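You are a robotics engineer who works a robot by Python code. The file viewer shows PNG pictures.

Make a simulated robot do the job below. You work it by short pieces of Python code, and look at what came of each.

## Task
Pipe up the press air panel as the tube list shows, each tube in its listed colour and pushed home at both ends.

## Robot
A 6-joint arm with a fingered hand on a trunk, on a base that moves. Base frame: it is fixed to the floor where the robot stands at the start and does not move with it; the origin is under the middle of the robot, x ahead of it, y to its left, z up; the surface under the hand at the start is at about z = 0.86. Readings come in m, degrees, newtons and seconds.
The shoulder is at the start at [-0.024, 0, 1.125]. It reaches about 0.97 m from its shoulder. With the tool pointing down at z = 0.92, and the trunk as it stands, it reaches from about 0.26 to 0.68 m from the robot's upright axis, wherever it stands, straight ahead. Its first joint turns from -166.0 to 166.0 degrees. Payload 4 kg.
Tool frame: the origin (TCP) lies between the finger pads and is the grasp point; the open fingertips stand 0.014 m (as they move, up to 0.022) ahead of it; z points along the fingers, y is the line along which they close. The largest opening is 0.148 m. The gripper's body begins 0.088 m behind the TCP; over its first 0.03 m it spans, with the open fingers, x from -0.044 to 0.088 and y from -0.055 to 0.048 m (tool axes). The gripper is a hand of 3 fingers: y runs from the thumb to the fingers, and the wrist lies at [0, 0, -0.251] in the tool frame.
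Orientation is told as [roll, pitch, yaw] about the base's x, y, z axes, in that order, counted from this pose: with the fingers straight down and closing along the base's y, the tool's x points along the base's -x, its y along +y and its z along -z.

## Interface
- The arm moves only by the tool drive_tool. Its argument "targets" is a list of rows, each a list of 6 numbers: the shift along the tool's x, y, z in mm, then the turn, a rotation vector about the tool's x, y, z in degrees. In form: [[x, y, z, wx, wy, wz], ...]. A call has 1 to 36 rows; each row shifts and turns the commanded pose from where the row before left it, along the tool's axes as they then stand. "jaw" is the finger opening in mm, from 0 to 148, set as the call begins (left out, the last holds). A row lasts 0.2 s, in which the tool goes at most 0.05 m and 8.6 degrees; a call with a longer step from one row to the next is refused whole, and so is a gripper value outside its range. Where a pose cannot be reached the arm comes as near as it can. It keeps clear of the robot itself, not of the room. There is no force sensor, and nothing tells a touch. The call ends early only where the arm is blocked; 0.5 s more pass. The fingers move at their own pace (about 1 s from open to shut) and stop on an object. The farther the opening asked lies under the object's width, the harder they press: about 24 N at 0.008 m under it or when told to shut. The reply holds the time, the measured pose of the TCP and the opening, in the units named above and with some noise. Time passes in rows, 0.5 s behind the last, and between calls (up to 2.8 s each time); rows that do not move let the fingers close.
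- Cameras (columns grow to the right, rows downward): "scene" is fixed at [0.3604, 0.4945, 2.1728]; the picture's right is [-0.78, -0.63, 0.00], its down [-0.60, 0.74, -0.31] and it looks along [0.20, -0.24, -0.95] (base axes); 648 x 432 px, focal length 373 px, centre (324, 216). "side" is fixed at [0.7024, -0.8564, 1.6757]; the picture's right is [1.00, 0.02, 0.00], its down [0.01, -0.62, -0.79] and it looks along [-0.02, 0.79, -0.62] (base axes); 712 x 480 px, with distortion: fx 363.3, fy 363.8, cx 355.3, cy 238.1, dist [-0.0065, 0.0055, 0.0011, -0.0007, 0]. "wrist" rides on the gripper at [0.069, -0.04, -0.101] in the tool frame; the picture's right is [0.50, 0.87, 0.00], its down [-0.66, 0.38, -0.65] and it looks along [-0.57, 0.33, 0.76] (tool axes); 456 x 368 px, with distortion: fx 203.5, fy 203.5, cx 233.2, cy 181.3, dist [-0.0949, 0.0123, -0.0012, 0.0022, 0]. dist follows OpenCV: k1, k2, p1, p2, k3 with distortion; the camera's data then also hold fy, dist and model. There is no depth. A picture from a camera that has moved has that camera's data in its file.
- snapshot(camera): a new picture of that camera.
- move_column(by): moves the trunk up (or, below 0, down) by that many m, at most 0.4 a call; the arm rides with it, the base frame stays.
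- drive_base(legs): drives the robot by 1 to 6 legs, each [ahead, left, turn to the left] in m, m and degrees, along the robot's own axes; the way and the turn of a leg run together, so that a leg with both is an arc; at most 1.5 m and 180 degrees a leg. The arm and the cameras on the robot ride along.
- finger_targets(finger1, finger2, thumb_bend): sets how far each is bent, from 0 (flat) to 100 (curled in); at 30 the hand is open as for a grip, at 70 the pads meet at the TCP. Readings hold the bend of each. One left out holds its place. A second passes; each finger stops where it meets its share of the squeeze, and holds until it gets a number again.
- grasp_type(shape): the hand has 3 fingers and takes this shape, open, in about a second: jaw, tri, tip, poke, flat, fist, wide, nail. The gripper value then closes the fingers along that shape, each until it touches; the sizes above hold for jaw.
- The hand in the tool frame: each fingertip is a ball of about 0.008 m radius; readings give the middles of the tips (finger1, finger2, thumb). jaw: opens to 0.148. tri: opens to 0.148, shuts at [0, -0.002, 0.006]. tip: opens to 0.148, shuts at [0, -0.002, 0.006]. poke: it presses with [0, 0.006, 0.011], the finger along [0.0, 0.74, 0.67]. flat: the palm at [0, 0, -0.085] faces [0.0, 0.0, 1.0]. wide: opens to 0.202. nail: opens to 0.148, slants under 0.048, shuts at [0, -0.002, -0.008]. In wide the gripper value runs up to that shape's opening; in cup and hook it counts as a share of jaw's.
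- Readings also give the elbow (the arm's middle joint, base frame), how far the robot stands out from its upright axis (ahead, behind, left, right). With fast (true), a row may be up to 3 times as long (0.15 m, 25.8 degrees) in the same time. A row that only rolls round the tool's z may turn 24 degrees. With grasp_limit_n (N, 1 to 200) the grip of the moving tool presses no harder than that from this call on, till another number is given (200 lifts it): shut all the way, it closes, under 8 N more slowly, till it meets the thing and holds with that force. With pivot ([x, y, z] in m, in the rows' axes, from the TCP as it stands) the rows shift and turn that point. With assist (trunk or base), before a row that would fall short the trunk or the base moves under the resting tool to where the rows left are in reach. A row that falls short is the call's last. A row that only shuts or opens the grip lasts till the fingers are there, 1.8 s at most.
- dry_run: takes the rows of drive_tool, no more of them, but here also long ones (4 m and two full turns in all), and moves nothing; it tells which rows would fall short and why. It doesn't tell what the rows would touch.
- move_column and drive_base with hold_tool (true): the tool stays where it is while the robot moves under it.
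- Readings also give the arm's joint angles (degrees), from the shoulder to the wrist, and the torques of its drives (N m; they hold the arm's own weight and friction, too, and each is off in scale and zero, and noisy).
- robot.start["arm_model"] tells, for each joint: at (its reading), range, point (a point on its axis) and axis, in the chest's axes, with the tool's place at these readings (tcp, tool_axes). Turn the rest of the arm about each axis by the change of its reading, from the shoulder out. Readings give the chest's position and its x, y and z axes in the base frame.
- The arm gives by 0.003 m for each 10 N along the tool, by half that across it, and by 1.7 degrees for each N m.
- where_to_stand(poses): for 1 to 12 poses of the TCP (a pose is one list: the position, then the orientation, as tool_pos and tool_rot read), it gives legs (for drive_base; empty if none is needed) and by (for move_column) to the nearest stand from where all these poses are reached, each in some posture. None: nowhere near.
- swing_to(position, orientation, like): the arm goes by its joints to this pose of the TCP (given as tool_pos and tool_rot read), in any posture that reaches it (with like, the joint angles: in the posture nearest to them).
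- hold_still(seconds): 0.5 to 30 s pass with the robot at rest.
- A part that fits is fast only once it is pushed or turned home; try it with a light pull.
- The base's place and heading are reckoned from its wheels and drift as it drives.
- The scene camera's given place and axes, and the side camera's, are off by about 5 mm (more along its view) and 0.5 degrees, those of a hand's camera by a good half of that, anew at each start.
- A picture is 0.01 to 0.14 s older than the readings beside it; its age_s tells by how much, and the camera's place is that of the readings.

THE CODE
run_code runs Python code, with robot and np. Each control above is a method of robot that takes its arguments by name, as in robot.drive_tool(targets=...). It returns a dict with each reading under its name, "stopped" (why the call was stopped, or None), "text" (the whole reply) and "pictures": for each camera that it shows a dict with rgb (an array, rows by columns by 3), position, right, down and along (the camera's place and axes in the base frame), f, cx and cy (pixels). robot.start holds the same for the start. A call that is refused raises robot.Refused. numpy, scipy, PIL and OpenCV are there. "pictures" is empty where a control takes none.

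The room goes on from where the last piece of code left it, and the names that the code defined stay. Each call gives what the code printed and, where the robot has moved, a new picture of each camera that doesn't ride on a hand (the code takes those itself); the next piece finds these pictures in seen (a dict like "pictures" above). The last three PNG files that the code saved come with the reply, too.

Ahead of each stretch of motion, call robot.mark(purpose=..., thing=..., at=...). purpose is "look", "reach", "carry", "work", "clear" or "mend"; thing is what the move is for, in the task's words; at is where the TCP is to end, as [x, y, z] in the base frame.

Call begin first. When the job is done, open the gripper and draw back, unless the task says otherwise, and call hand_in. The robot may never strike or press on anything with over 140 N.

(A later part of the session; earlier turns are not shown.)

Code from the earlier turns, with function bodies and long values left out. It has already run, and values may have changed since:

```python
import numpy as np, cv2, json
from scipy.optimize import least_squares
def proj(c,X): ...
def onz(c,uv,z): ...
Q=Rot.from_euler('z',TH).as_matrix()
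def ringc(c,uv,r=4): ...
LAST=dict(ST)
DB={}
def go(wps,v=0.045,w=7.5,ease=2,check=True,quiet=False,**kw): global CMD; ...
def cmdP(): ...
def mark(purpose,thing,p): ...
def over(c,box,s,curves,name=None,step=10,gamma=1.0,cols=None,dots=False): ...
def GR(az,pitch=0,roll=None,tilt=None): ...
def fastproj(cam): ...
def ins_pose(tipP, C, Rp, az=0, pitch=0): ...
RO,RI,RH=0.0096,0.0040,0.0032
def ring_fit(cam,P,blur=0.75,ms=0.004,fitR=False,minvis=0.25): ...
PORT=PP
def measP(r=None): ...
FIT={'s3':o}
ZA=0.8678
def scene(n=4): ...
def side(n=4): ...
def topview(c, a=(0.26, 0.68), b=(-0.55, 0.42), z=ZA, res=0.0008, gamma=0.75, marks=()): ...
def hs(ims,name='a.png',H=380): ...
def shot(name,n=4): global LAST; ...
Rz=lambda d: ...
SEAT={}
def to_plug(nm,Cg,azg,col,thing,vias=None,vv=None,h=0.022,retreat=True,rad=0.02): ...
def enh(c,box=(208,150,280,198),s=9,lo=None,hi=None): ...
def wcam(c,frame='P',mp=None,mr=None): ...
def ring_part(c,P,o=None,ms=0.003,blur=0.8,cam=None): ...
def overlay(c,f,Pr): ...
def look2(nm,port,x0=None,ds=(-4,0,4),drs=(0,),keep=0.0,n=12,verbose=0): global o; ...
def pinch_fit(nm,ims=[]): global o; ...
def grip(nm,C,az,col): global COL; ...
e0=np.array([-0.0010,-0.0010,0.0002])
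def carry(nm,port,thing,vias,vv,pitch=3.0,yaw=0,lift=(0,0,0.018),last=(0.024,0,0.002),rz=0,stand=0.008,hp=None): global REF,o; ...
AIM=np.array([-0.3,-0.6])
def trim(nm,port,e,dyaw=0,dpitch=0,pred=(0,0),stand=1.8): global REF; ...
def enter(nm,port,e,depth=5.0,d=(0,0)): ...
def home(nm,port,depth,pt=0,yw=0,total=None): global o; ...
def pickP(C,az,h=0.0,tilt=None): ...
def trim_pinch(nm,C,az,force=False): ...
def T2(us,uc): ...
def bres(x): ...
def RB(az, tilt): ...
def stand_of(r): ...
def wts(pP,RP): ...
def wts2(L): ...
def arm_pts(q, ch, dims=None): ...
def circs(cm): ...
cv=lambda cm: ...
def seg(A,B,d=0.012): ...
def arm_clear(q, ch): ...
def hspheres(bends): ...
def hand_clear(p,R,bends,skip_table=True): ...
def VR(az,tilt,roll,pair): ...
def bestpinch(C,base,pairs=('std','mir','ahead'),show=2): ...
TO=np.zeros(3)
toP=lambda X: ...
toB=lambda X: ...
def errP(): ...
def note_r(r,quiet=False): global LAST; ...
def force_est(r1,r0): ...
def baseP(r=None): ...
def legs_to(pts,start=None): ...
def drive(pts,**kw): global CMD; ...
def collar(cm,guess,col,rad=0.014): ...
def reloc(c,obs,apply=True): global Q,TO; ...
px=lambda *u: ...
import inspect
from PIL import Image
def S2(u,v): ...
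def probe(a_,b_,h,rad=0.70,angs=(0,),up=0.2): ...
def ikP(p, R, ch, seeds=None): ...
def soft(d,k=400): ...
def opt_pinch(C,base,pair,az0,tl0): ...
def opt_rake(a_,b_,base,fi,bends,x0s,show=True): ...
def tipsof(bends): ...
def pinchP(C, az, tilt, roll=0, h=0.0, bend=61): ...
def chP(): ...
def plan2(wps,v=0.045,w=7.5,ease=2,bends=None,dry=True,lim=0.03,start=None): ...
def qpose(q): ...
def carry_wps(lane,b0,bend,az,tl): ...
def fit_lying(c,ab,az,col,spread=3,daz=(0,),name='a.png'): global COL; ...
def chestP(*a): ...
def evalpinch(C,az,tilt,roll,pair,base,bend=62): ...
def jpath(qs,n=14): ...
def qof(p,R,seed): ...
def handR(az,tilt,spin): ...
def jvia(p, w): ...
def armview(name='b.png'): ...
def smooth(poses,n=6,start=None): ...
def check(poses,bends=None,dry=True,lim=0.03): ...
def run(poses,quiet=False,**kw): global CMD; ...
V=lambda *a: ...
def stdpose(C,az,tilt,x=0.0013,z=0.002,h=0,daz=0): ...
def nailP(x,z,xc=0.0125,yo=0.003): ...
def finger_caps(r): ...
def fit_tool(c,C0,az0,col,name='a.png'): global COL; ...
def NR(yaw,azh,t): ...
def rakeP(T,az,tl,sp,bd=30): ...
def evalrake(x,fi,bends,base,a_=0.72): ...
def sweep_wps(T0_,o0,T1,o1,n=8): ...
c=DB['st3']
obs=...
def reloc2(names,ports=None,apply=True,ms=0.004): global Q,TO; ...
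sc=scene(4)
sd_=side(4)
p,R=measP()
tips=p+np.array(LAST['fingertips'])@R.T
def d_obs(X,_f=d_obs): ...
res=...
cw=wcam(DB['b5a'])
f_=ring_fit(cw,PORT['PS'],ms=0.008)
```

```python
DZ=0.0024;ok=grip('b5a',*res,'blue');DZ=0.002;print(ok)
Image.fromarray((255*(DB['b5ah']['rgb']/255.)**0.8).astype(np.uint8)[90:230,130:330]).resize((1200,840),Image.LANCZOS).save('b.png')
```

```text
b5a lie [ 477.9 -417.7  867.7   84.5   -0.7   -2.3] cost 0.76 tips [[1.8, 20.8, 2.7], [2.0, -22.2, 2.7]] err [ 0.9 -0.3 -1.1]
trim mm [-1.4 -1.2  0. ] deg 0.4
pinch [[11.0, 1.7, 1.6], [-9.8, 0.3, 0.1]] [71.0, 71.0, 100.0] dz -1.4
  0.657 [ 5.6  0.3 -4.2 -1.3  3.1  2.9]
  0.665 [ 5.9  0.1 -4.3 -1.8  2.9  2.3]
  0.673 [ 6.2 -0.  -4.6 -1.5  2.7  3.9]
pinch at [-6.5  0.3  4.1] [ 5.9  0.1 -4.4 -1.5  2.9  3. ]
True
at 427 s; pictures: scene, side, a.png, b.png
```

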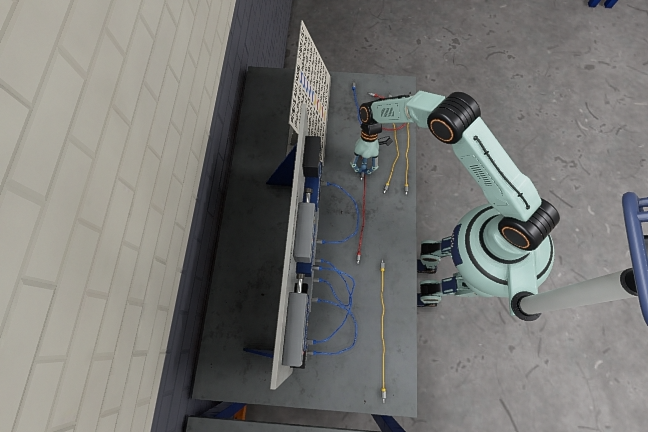

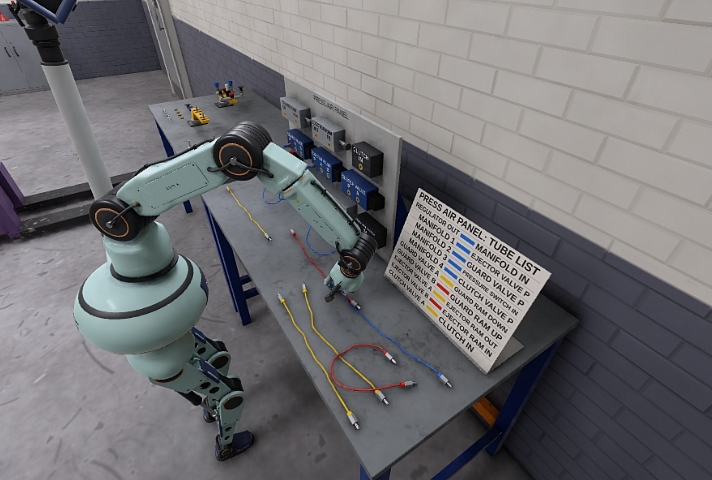

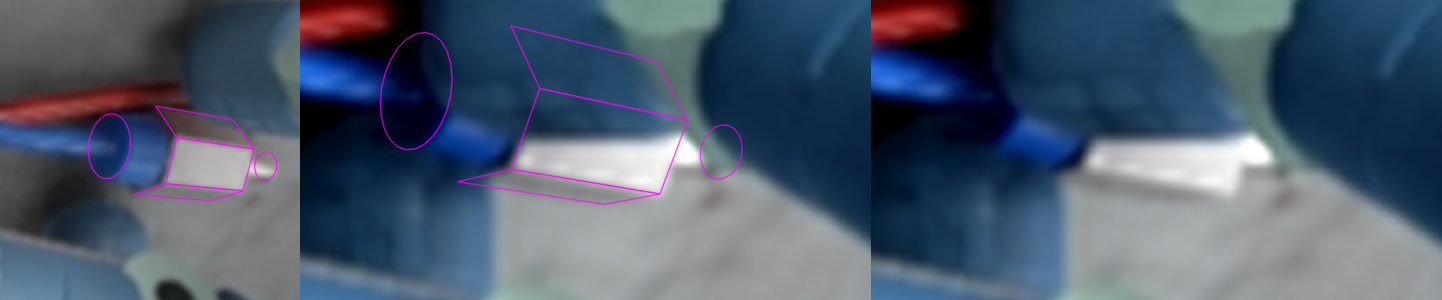

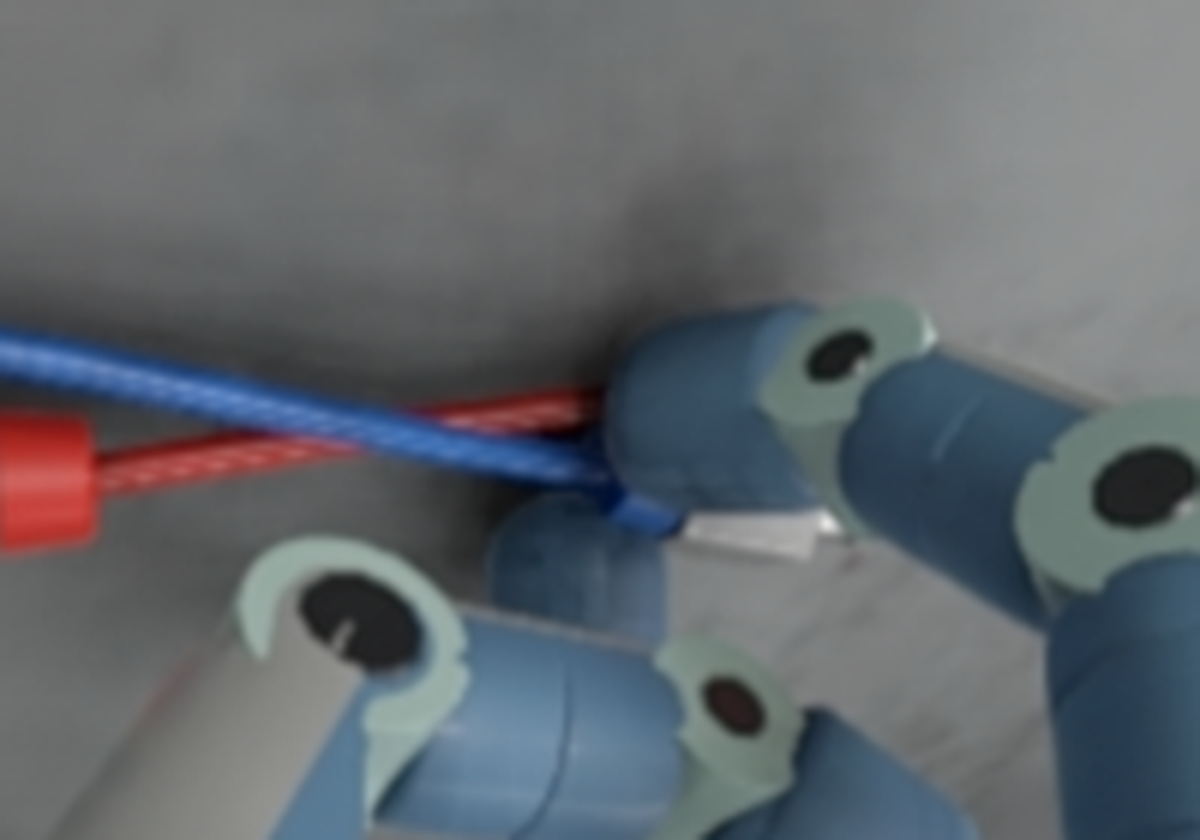

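```python
reloc2(['st3','b5a'],ms=0.008);print(baseP())
p,R=cmdP();mark('carry','blue tube 5 (to MANIFOLD 4)',PORT['M4']-[0.046,0,0])
go([(p+[0,0,0.016],R),(p+[0.012,0.004,0.045],R)],[0.012,0.02],ease=1)
c=shot('b5al',4);print(LAST['fingertips']);Image.fromarray((255*(c['rgb']/255.)**0.8).astype(np.uint8)).resize((1140,920),Image.LANCZOS).save('b.png')
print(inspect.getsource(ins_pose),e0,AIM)
```

```text
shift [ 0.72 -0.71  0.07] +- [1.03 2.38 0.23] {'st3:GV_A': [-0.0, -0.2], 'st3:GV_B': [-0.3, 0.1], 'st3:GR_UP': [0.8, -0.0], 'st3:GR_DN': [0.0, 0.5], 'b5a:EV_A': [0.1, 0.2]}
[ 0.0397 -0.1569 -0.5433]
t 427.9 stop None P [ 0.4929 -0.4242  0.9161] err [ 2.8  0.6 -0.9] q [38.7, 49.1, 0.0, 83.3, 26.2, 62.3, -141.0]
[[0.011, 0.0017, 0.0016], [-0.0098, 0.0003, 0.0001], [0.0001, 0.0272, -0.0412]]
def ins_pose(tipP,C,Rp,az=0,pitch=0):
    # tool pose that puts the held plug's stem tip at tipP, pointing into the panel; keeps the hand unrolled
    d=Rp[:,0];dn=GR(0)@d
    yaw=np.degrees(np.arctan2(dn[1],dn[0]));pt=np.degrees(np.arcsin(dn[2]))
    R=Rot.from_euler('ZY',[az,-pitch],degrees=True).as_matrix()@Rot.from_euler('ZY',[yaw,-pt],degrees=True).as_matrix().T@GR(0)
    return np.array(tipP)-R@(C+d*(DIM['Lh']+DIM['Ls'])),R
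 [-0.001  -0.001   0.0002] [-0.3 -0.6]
at 428 s; pictures: scene, side, b.png
```

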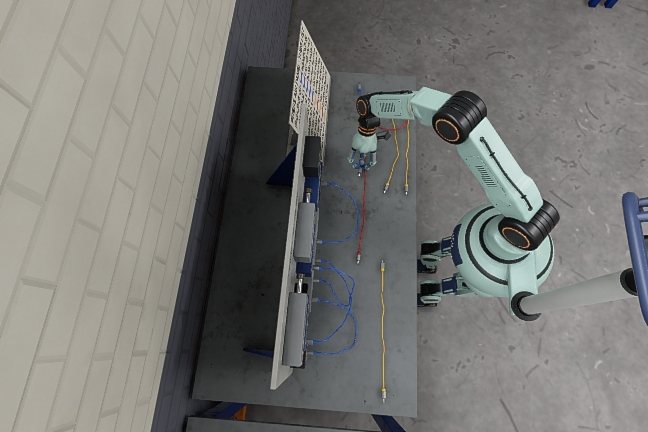

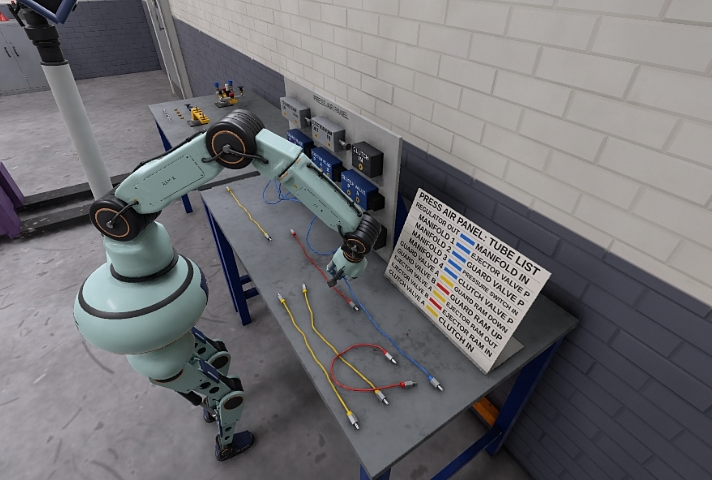

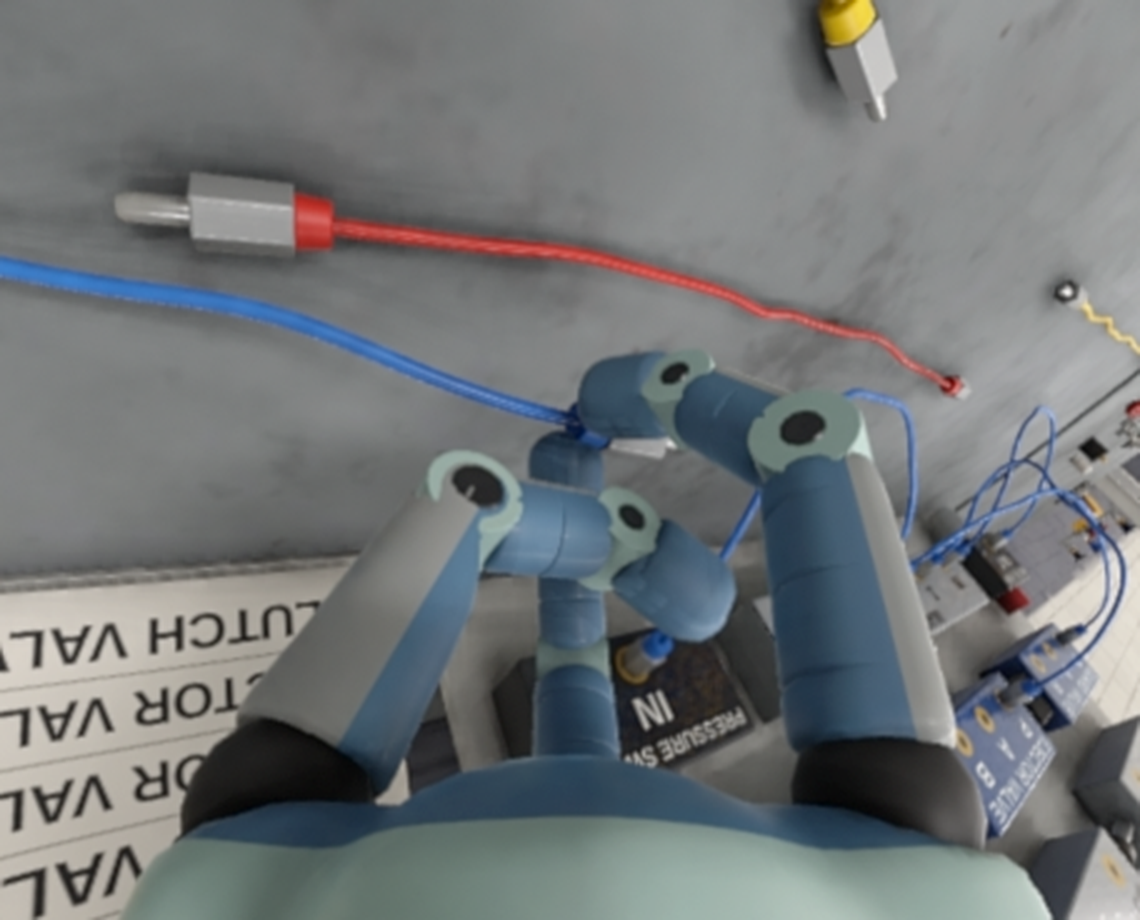

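```python
reloc2(['st3','b5a','b5al'],ms=0.008);print(baseP())
res=carry('m4a','M4','blue tube 5 (to MANIFOLD 4)',vias=[(V(0.528,-0.36,0.985),GR(72)),(V(0.545,-0.24,1.0),GR(30)),(V(0.55,-0.187,0.975),GR(6))],vv=[0.04,0.04,0.035],pitch=6,lift=(0.01,0.008,0.02),last=(0.018,0,-0.006),stand=0.010)
Image.fromarray((255*(DB['m4a']['rgb']/255.)**0.8).astype(np.uint8)).resize((1140,920),Image.LANCZOS).save('b.png')
```

```text
shift [ 0.27 -0.3   0.04] +- [0.73 2.03 0.19] {'st3:GV_A': [-0.1, -0.4], 'st3:GV_B': [-0.5, 0.1], 'st3:GR_UP': [0.6, 0.0], 'st3:GR_DN': [-0.1, 0.5], 'b5a:EV_A': [0.3, 0.1], 'b5al:EV_A': [0.4, -0.1], 'b5al:ER_OUT': [-0.7, -0.6]}
[ 0.04   -0.1572 -0.5031]
tubes {} of 18
n 18 maxerr 0.0 qmin [   2.   23.    0.   84.    4.   10. -141.] qmax [ 39.  48.   0. 121.  49.  63.  -7.] dq [ 4.  4.  0.  5. 26.  6. 33.]
clear mm: {'finger-man': (29, 17)}
t 432.4 stop None P [ 0.5832 -0.1817  0.9469] err [ 0.5 -1.6 -0. ] q [2.3, 31.0, 0.0, 111.0, 5.0, 14.5, -7.7]
  0.358 [ 6.8  0.7 -4.3  2.7  8.7 -2.9]
  0.360 [ 6.9  0.6 -4.3  2.   8.2  1.2]
  0.362 [ 6.6  0.9 -4.   3.7  9.5 -3.2]
  0.362 [ 6.8  0.8 -4.1  3.9 10.  -0.8]
m4a 0.36 [ 6.8  0.7 -4.2  2.8  8.8 -1.5] sp 3.5 pinch [-6.9  0.2  4.7] ring [-0.1  0.4] 83/43 | tip-ring [-6.3  2.7  0.9] u 2.5 v -1.3 yaw 2.9 pitch 3.1 | tips [[11.0, 1.7, 1.6], [-9.8, 0.3, 0.1]] err [ 0.7 -0.6 -0.5]
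m4a M2 [-0.8  1.7] vis 0.65 cost 1.36 con 24 dist 0.160
m4a M3 [0.3 1.9] vis 1.01 cost 1.09 con 24 dist 0.149
m4a PS [1.2 1.1] vis 1.02 cost 0.52 con 23 dist 0.267
at 432 s; pictures: scene, side, a.png, b.png
```

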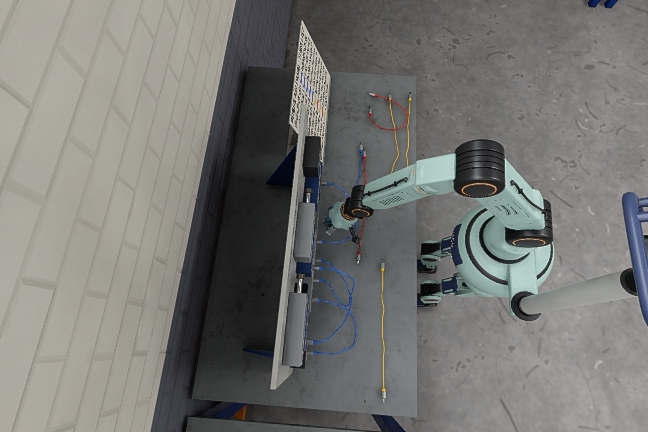

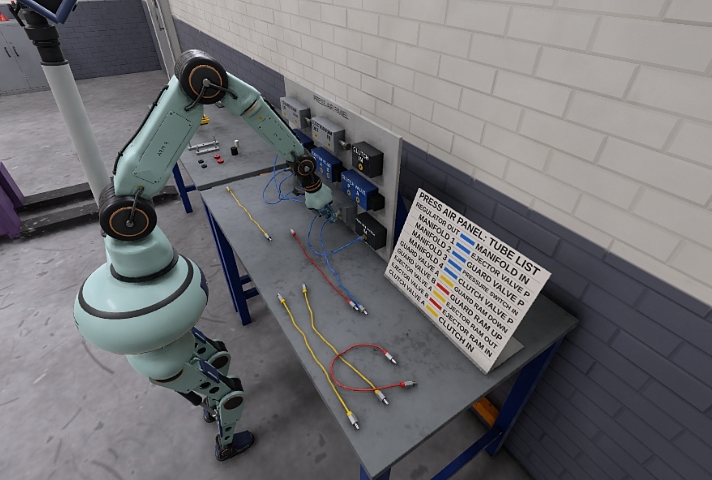

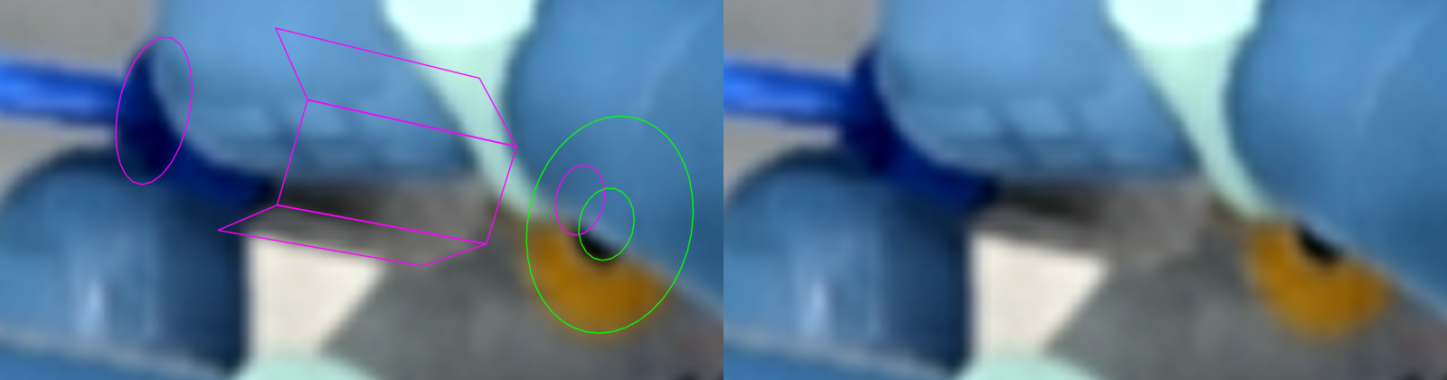

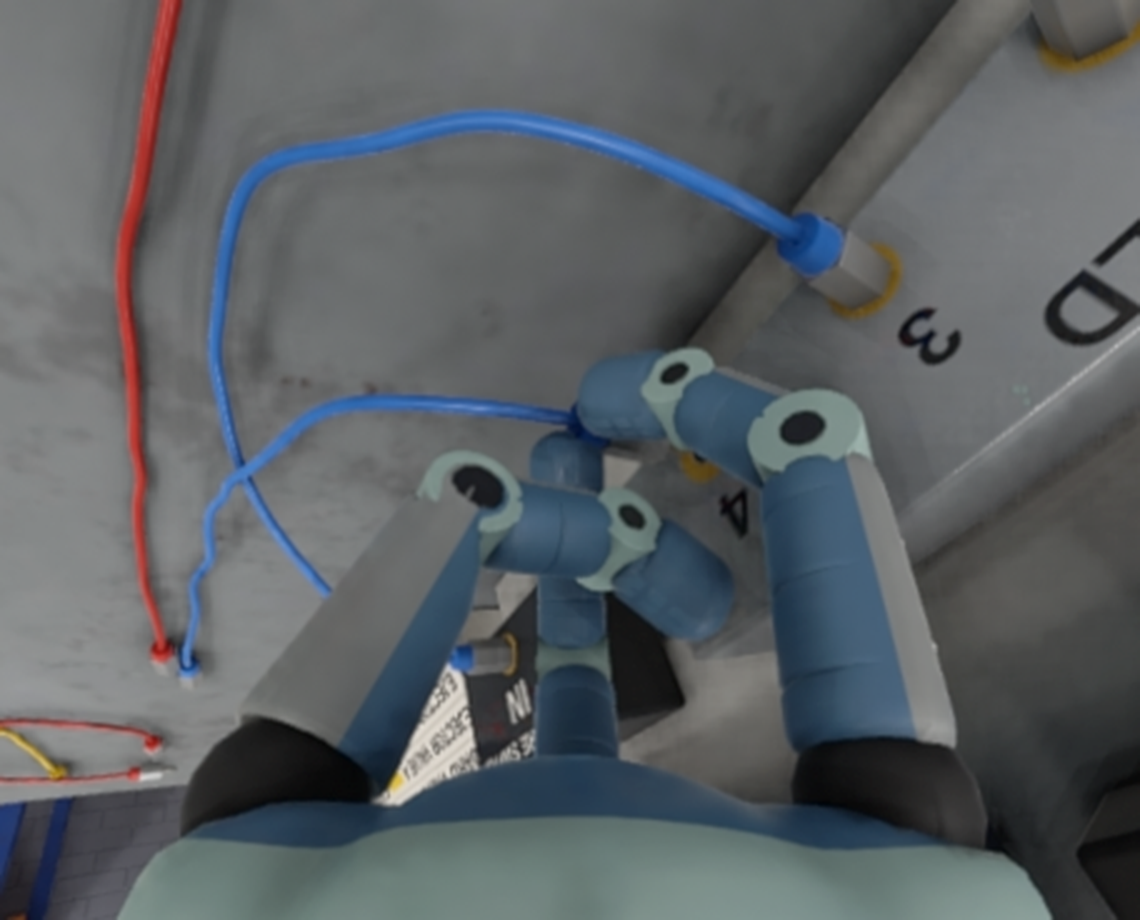

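```python
TO=TO+Q@[0.0007,0,0];e=res[0]+[-0.7,0.4,0.4]
mark('work','blue tube 5 (push into MANIFOLD 4)',PORT['M4']-[0.025,0,0])
e,yw,pt,i1=trim('m4b','M4',e,-1.5,-2,pred=(0.2,0.4));hs([i1],H=380)
```

```text
m4b 0.37 [ 6.6  0.8 -4.3  2.7  9.8  2.5] sp 1.7 pinch [-6.8  0.2  4.8] ring [-0.1  0.2] 78/33 | tip-ring [-0.2 -0.3 -1.2] u -1.1 v -0.6 yaw 1.3 pitch 1.3 | tips [[11.0, 1.7, 1.6], [-9.8, 0.3, 0.1]] err [ 0.6 -0.1 -0.5]
at 433 s; pictures: scene, side, a.png
```

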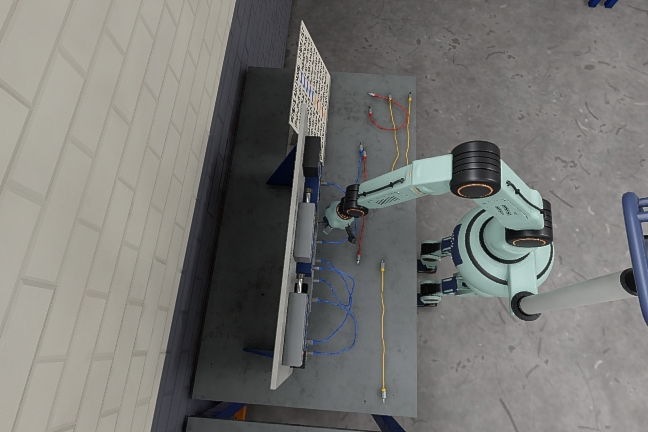

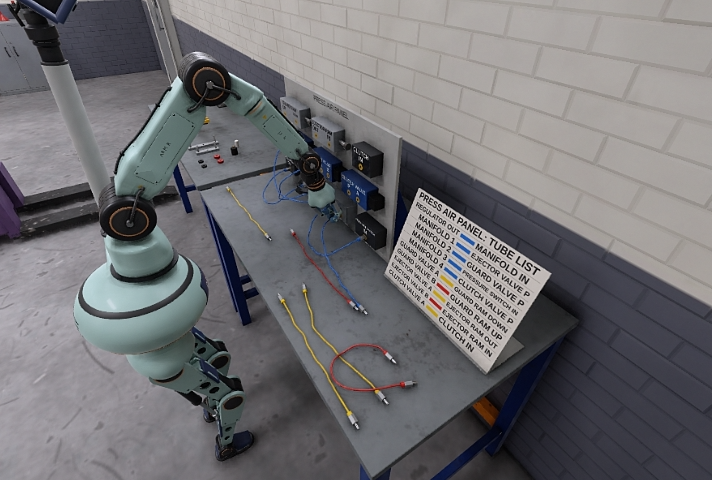

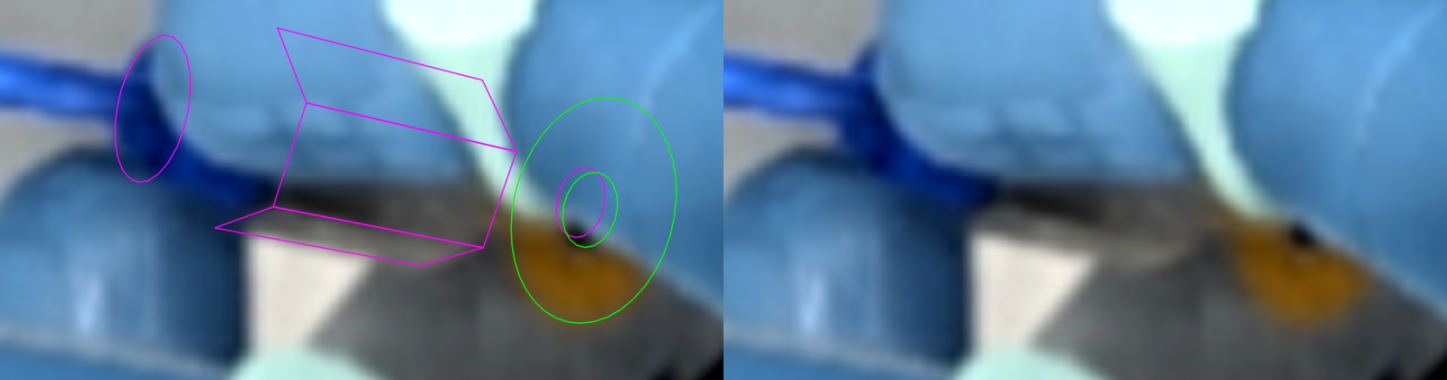

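```python
print(np.round(force_est(LAST,DB['m4a']['r']),1))
e,yw,pt,i1=enter('m4c','M4',e,d=(-0.1,0.45));hs([i1],H=380)
```

```text
[0.5 0.4 0.9]
F [ 7.  -1.1 -0.5]
m4c 0.36 [ 2.4  0.7 -5.1  1.7  7.2  0.7] sp 2.2 pinch [-5.9  0.2  5.4] ring [-0.2 -0.2] 78/28 | tip-ring [-0.5 -0.3 -1.1] u -1.0 v -0.6 yaw 0.3 pitch -1.0 | tips [[11.7, -1.8, -0.2], [-10.3, -2.0, -1.2]] err [-1.6  0.4  0.3]
at 434 s; pictures: scene, side, a.png
```

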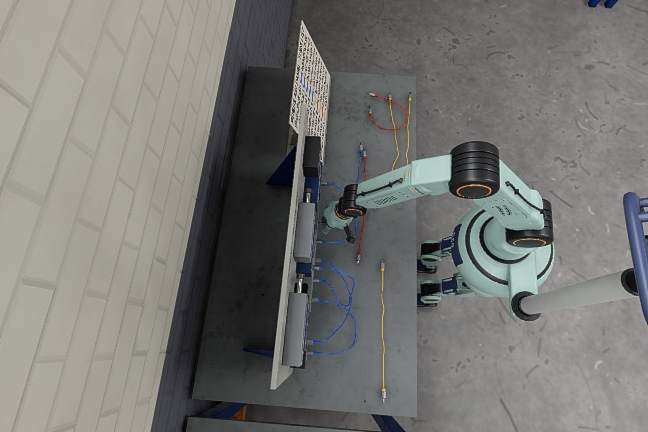

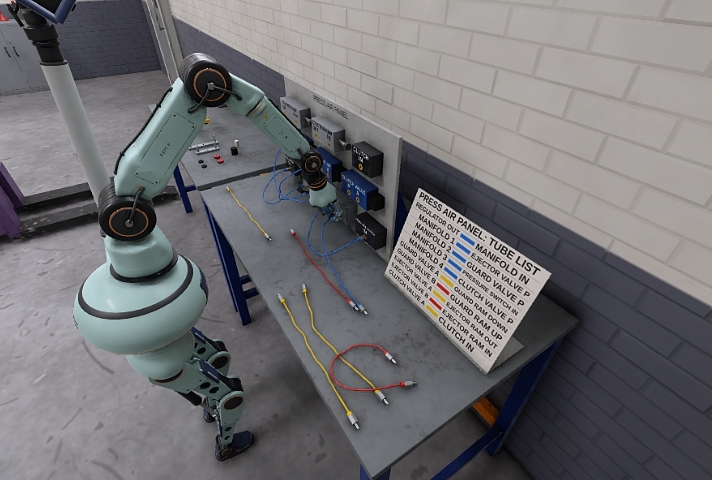

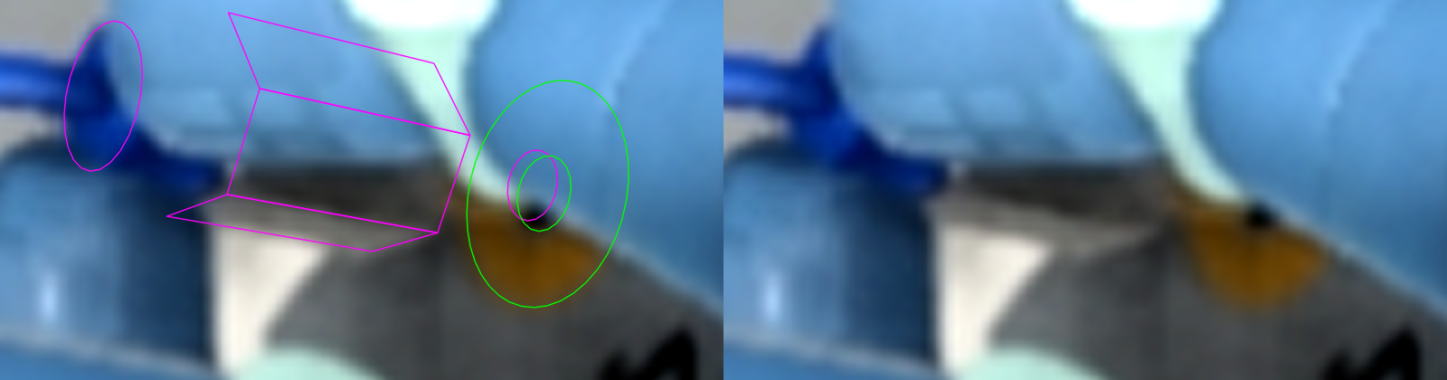

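```python
p,R=cmdP();mark('mend','blue tube 5 (stem on the rim of MANIFOLD 4)',p)
go([(p+[-0.0085,0,0],R),(p+[-0.0085,-0.0004,0.0002],R)],v=[0.005,0.001],ease=1,quiet=True)
e,yw,pt,i1=look2('m4d','M4',x0=FIT['m4b'][1],ds=(-3,0,3),verbose=3);REF=LAST;hs([i1],H=380);print(RH,RI,RO)
```

```text
0.342 [ 6.8  0.5 -5.   4.1 12.1 -0.8]
  0.348 [ 6.8  0.5 -4.9  2.1  9.6  0.5]
  0.349 [ 6.4  0.8 -4.7  4.2 11.8 -0.6]
m4d 0.34 [ 6.7  0.6 -4.9  3.5 11.2 -0.3] sp 2.2 pinch [-6.6 -0.   5.5] ring [-0.3 -0.4] 68/34 | tip-ring [-1.8  0.3  0.3] u 0.4 v 0.1 yaw 2.0 pitch 3.2 | tips [[10.0, 1.1, 1.7], [-9.6, 0.7, 0.2]] err [ 1.4  0.6 -0.8]
0.0032 0.004 0.0096
at 435 s; pictures: scene, side, a.png
```

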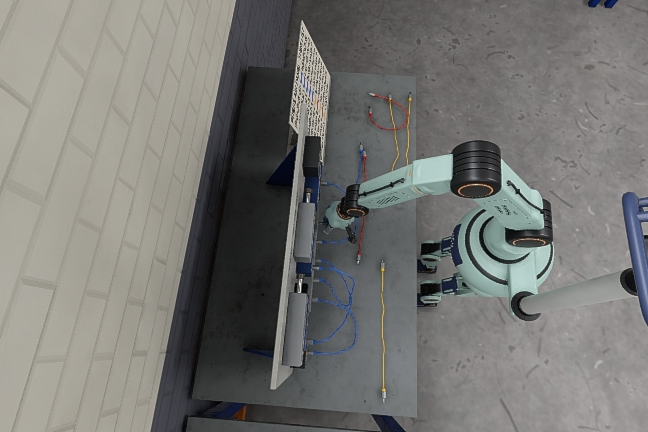

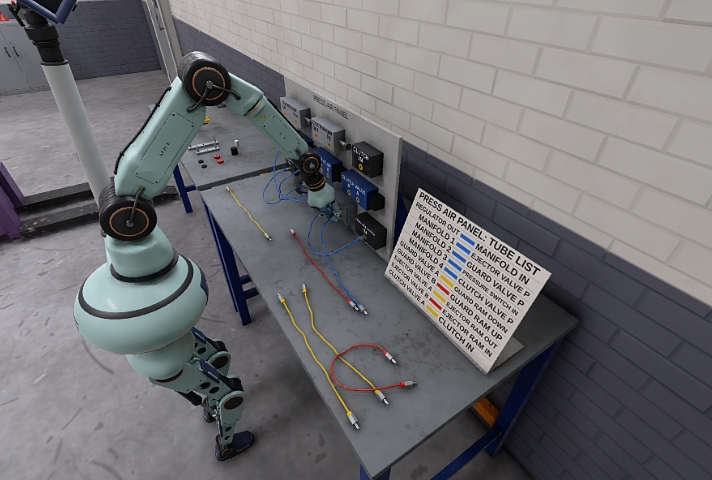

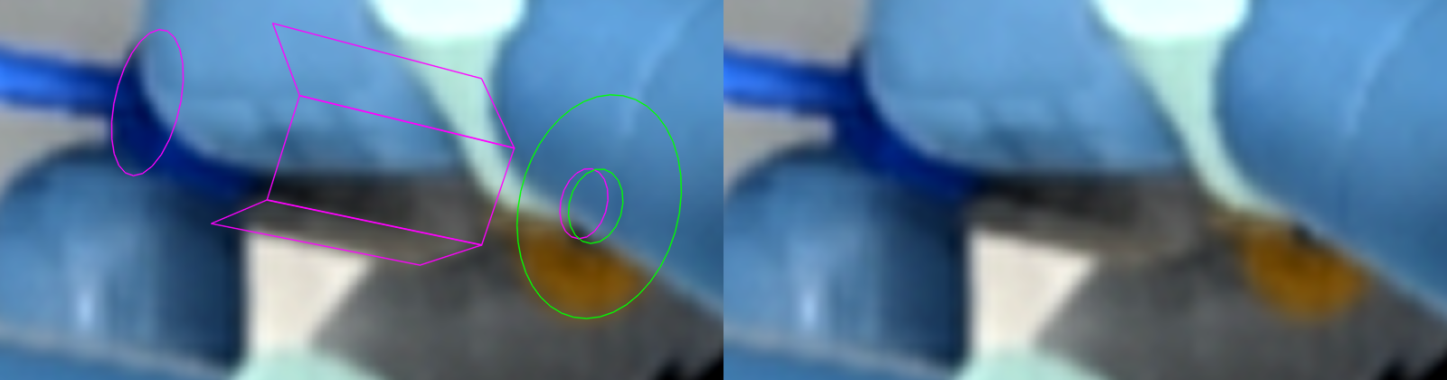

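```python
for k,f in FIT.items():
    if k in DB:
        r=DB[k]['r'];print(k,r['time'],'%.2f'%f[0],np.round(f[1],1),np.round(np.array(r['fingertips'][:2])*1e3,1).tolist()) if r['time']>130 else None
hs([enh(DB[k],(215,150,295,200),6) for k in('m4b','m4c','m4d')],H=330)
```

```text
b2c 134.3 0.30 [ 4.8  0.3 -3.8  0.3  1.   6.1] [[9.8, 2.1, 0.1], [-10.6, 2.3, -0.6]]
b2d 138.3 0.36 [ 6.   0.4 -3.8  0.3  4.4  7.1] [[9.8, 2.1, 0.1], [-10.6, 2.3, -0.6]]
b2e 140.0 0.35 [ 4.4  0.3 -4.2 -0.   4.3  8.1] [[9.6, 1.1, -0.8], [-10.8, -0.1, -0.1]]
b2f 142.2 0.33 [-1.5  0.2 -4.9 -1.8  1.5 10.9] [[10.7, -5.3, -2.5], [-11.5, -5.2, -1.9]]
b2g 143.5 0.29 [ 8.4  0.6 -3.3 -1.4  1.7  8.2] [[10.7, 3.7, 0.2], [-10.2, 3.7, 1.4]]
b1bh 151.7 0.43 [  3.5  -1.3  -3.5  -4.2  -0.6 -19.4] [[11.3, 1.4, -0.4], [-11.1, 1.6, 1.1]]
b1d 155.7 0.28 [  1.9  -1.8  -2.9   0.4   6.1 -30.6] [[11.3, 1.4, -0.4], [-11.1, 1.6, 1.1]]
b1f 155.7 0.32 [ 6.5  0.5 -4.9 -2.3  3.7  6.9] [[11.3, 1.4, -0.4], [-11.1, 1.6, 1.1]]
b1g 156.7 0.30 [ 3.5  2.8 -3.4  0.7  6.5 41.7] [[10.7, 1.6, 0.7], [-11.5, 0.9, 0.7]]
b1h 157.6 0.41 [-0.5  3.7 -2.5  0.4  5.9 63. ] [[9.8, -1.3, -0.6], [-10.6, -1.3, 0.8]]
b1i 158.9 0.46 [ -1.8   1.2  -5.7  -1.6   3.9 -10.5] [[11.0, -3.7, -1.4], [-9.7, -4.4, -1.7]]
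b1j 160.7 0.32 [ 7.6  0.4 -5.4 -1.2  3.  -3.3] [[11.2, 2.9, 1.5], [-10.2, 3.2, 1.3]]
b1lh 169.0 0.35 [ 6.3  0.1 -4.8  1.8  6.3 75.1] [[9.4, 1.9, 0.9], [-10.7, 1.9, -0.1]]
b1m 173.4 0.59 [ 7.   0.1 -4.6 -0.2  9.6 18.6] [[9.4, 1.9, 0.9], [-9.7, 2.1, 0.1]]
b1n 174.8 0.64 [ 3.9  0.1 -5.1  0.   8.8 17.8] [[9.6, -1.5, -0.8], [-10.4, -1.7, -0.9]]
b1o 175.7 0.55 [ 6.8  0.2 -5.   0.1  9.7 18.6] [[10.2, 1.2, -0.3], [-10.4, 1.4, 1.1]]
b1q 176.8 0.60 [ 3.5  0.2 -4.9 -0.2  7.9 18.5] [[9.9, -0.7, -1.3], [-11.2, -1.2, -1.2]]
b1r 178.8 0.57 [ 3.4  0.2 -4.8  0.5  8.8 18.6] [[10.0, -2.4, -1.5], [-11.2, -0.9, -1.4]]
b1s 179.7 0.55 [ 6.5  0.3 -4.5  0.6 10.  16.7] [[9.9, 0.8, -0.2], [-9.8, 1.7, -0.7]]
b1t 180.8 0.55 [ 3.9  0.3 -4.9  1.3 10.4 16.9] [[9.7, -0.8, -0.5], [-9.9, -0.7, -1.4]]
b1v 181.7 0.57 [ 3.9 -0.1 -5.1  0.1  8.3 17.5] [[9.9, -1.4, -0.5], [-10.7, -0.2, -1.5]]
b1x 183.8 0.60 [ 3.6 -0.1 -5.   1.7 11.2 17.2] [[9.2, -1.7, -0.7], [-11.0, -0.7, -0.8]]
b1y 185.4 0.57 [ 6.8  0.4 -4.4  4.3 13.8 17.7] [[9.7, 0.9, -0.1], [-10.2, 1.8, 0.5]]
b1z 186.7 0.55 [ 6.6  0.6 -4.1  5.  14.3 16.9] [[9.7, 0.9, -0.1], [-10.2, 1.8, 0.5]]
b1A 187.5 0.57 [ 5.8  0.6 -4.   2.5 12.  18.4] [[10.4, -0.6, -0.7], [-10.2, 1.8, 0.5]]
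b1B 188.8 0.71 [ 3.6 -0.1 -4.7  2.7 10.4 16.5] [[9.3, -1.9, -1.2], [-9.8, -0.1, -0.7]]
b1C 190.1 0.61 [-1.3 -0.1 -4.9  2.9  6.4 13. ] [[9.0, -5.9, -2.9], [-11.2, -4.7, -2.5]]
b1D 191.4 0.31 [ 9.8  0.5 -3.6  1.2  7.1 10.6] [[8.8, 2.3, -0.2], [-10.3, 3.1, -0.6]]
b2jh 200.6 0.41 [ 5.5 -0.2 -5.2 -4.4 -1.  25.9] [[11.6, 0.5, 1.2], [-10.4, 2.3, -0.5]]
b2k 206.1 0.28 [ 7.1  0.5 -4.9  1.9  8.7 40. ] [[10.1, 0.6, 1.3], [-10.4, 2.3, -0.5]]
b2l 207.0 0.29 [ 7.1  0.6 -4.9  2.1  9.2 39.8] [[10.1, 0.6, 1.3], [-10.4, 2.3, -0.5]]
b2m 208.3 0.37 [ 6.6  0.3 -5.1  0.8  9.  38. ] [[9.8, 0.9, 0.0], [-10.4, 2.3, -0.5]]
b2n 209.9 0.35 [-0.6  0.2 -5.7  1.1  6.7 32.6] [[9.3, -5.2, -1.0], [-11.6, -4.0, -1.3]]
b2o 211.0 0.30 [ 8.7  0.9 -4.9  1.   6.3 30. ] [[11.2, 2.8, 0.6], [-10.2, 3.0, 0.9]]
b3bh 219.3 0.48 [ 5.9 -0.1 -4.2 -0.1  2.1 -1.6] [[10.5, 1.5, 0.0], [-10.7, 1.1, 0.3]]
b3c 223.0 0.34 [ 7.1  0.4 -4.2  1.6  8.   0.2] [[10.5, 1.5, 0.0], [-9.9, 2.2, 1.2]]
b3d 224.0 0.37 [ 7.   0.5 -4.2  1.8  8.1 -0.1] [[10.5, 1.5, 0.0], [-9.9, 2.2, 1.2]]
b3e 225.2 0.36 [ 6.   0.6 -4.6  3.6  9.4 -4. ] [[10.6, -0.2, 0.3], [-9.9, 1.2, 0.0]]
b3f 226.6 0.40 [-1.   0.6 -5.1  1.5  5.7 -6.3] [[10.3, -6.0, -1.9], [-9.3, -4.0, -0.5]]
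b3g 228.4 0.37 [ 9.5  0.6 -3.7  1.8  5.1 -4.9] [[10.1, 3.2, 1.3], [-10.2, 4.8, 1.8]]
b3ih 235.6 0.30 [ 6.3  0.1 -5.   0.   4.  16. ] [[10.2, 1.4, 0.9], [-11.1, 2.5, 1.2]]
b3j 239.3 0.38 [ 7.1 -0.1 -5.3 -0.8  9.1 19.4] [[10.2, 1.4, 0.9], [-11.1, 2.5, 1.2]]
b3k 240.5 0.39 [ 7.1 -0.1 -5.3 -0.8  9.1 18.8] [[10.2, 1.4, 0.9], [-11.1, 2.5, 1.2]]
b3l 242.0 0.41 [ 6.2 -0.5 -5.1 -1.1  7.5 19.4] [[9.9, 0.5, -0.3], [-11.5, 0.4, 0.9]]
b3m 243.6 0.57 [-2.3  0.8 -5.5 -3.5  5.3 22.2] [[11.8, -5.8, -2.6], [-9.5, -6.4, -2.3]]
b3n 244.7 0.38 [ 9.3 -0.6 -4.3 -1.9  6.6 17.2] [[9.7, 3.8, 1.0], [-10.9, 4.0, 1.8]]
b5ah 426.4 0.66 [ 5.9  0.1 -4.4 -1.5  2.9  3. ] [[11.0, 1.7, 1.6], [-9.8, 0.3, 0.1]]
m4a 432.4 0.36 [ 6.8  0.7 -4.2  2.8  8.8 -1.5] [[11.0, 1.7, 1.6], [-9.8, 0.3, 0.1]]
m4b 433.3 0.37 [ 6.7  0.7 -4.3  2.7  9.4  0.9] [[11.0, 1.7, 1.6], [-9.8, 0.3, 0.1]]
m4c 434.3 0.36 [ 2.4  0.7 -5.1  1.7  7.2  0.7] [[11.7, -1.8, -0.2], [-10.3, -2.0, -1.2]]
m4d 435.2 0.34 [ 6.7  0.6 -4.9  3.5 11.2 -0.3] [[10.0, 1.1, 1.7], [-9.6, 0.7, 0.2]]
at 435 s; pictures: a.png
```

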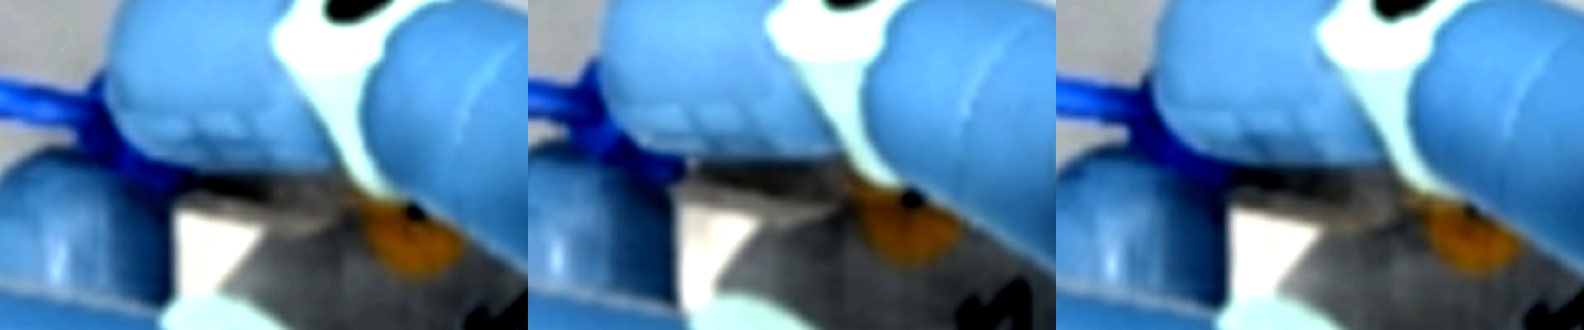

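```python
mark('work','blue tube 5 (push into MANIFOLD 4)',PORT['M4']-[0.025,0,0])
e,yw,pt,i1=enter('m4e','M4',e,d=(-0.6,-0.6));hs([i1],H=380)
```

```text
F [ 7.1 -0.  -0.4]
m4e 0.38 [ 3.8  0.7 -5.4  0.3  8.1 -0.5] sp 1.4 pinch [-6.5  0.3  5.9] ring [ 0.3 -0.6] 60/30 | tip-ring [-0.1 -2.3 -1.7] u -2.8 v 0.4 yaw -1.0 pitch -0.0 | tips [[11.3, -1.6, 0.0], [-9.4, -1.2, -1.0]] err [-1.8  0.8 -0.3]
at 437 s; pictures: scene, side, a.png
```

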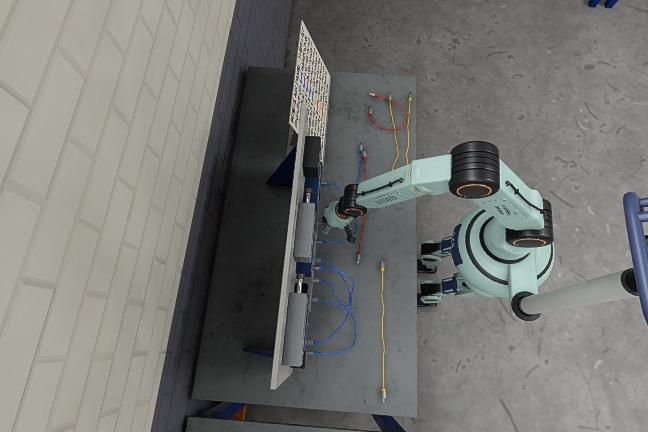

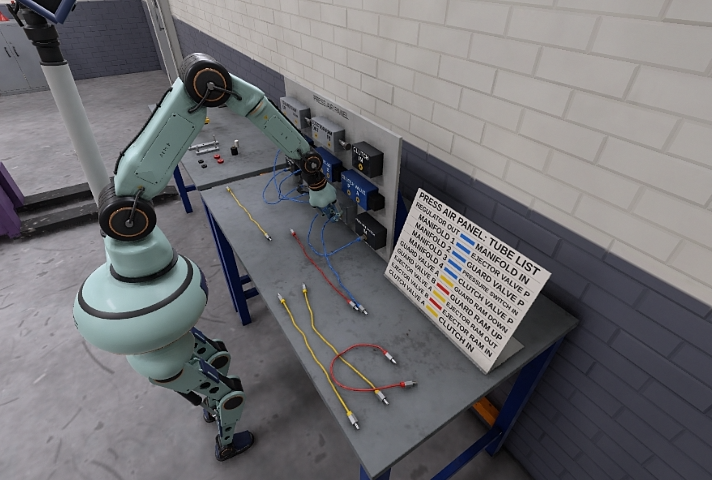

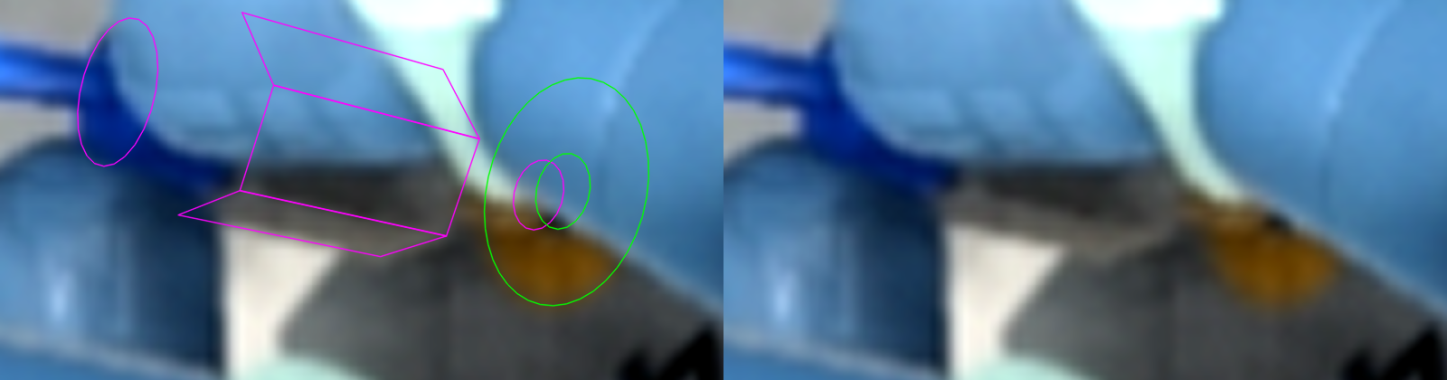

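```python
def retry(nm,port,d,back=8.0,fwd=8.0):
    global REF
    p,R=cmdP();dd=V(0,d[0],d[1])*1e-3;b_=V(-back*1e-3,0,0)
    go([(p+b_,R),(p+b_+dd,R)],v=[0.005,0.0015],ease=1,quiet=True);REF=LAST
    go([(p+b_+dd+[fwd*1e-3,0,0],R)],v=0.004,ease=1,quiet=True);print('F',np.round(force_est(LAST,REF),1))
    return look2(nm,port,ds=(-3,0,3))
mark('mend','blue tube 5 (stem on the rim of MANIFOLD 4)',cmdP()[0])
e,yw,pt,i1=retry('m4f','M4',(1.6,1.25));hs([i1],H=380)
```

```text
F [ 7.4 -0.3 -0.5]
m4f 0.34 [ 4.5  0.7 -5.4 -2.5  4.5 -1.1] sp 6.6 pinch [-7.7  0.2  5.4] ring [0.1 0.2] 74/29 | tip-ring [ 0.6 -2.8 -3.7] u -4.6 v -0.6 yaw -3.8 pitch -3.7 | tips [[11.7, -2.0, 0.5], [-9.2, -0.9, -1.2]] err [-1.7  0.2 -0.5]
at 439 s; pictures: scene, side, a.png
```

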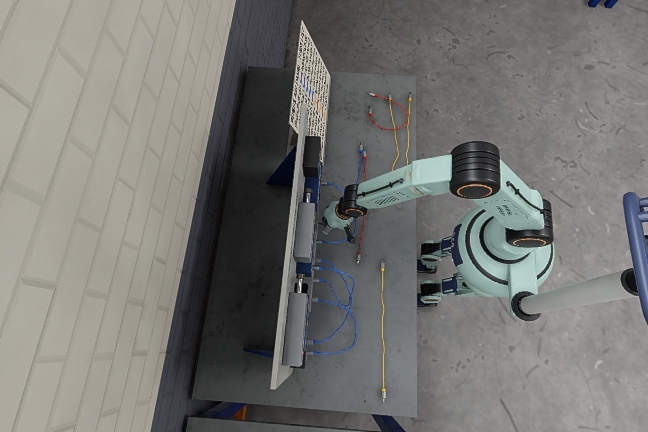

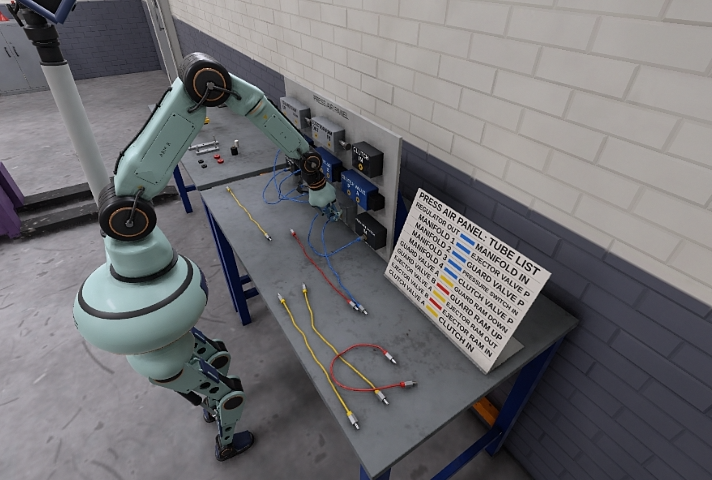

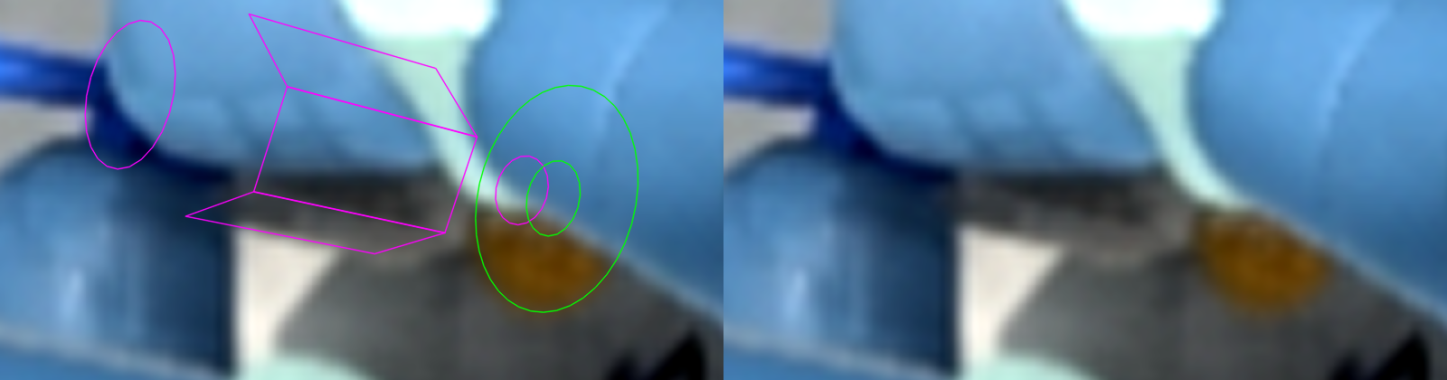

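```python
shot('m4f2',40)
def face_view(nm,port,half=0.013,s=24,ring=None):
    # picture rectified onto the port's face, in (u,v) axes: +u to the right, +v down
    cw=wcam(DB[nm]);Pc=PORT[port] if ring is None else ring;n=int(2*half*1e3*s);g=(np.arange(n)-n/2+.5)/s*1e-3;UU,VV=np.meshgrid(g,g)
    X=Pc+np.c_[np.zeros(UU.size),(UU-VV).ravel()/1.4142,(UU+VV).ravel()/1.4142];uv=fastproj(cw)(X).astype(np.float32)
    I=cv2.remap(cw['rgb'].astype(np.float32),uv[:,0].reshape(n,n),uv[:,1].reshape(n,n),cv2.INTER_LANCZOS4);I=np.ascontiguousarray(np.clip(255*(np.clip(I,0,255)/150)**0.8,0,255).astype(np.uint8))
    for r_ in(RO,RH):cv2.circle(I,(n//2,n//2),int(r_*1e3*s),(0,255,0),1,cv2.LINE_AA)
    return I
L=[]
for k in('m4a','m4c','m4e','m4f2'):
    rg_=ring_part(DB[k],PORT['M4'],FIT[k[:3]]);print(k,np.round(rg_['x'],2));L.append(face_view(k,'M4',ring=rg_['P']))
Image.fromarray(np.vstack([np.hstack(L[:2]),np.hstack(L[2:])])).save('a.png')
```

```text
m4a [-0.56 -0.01]
m4c [-0.23 -0.17]
m4e [ 0.32 -0.62]
m4f2 [0.05 0.15]
at 439 s; pictures: a.png
```

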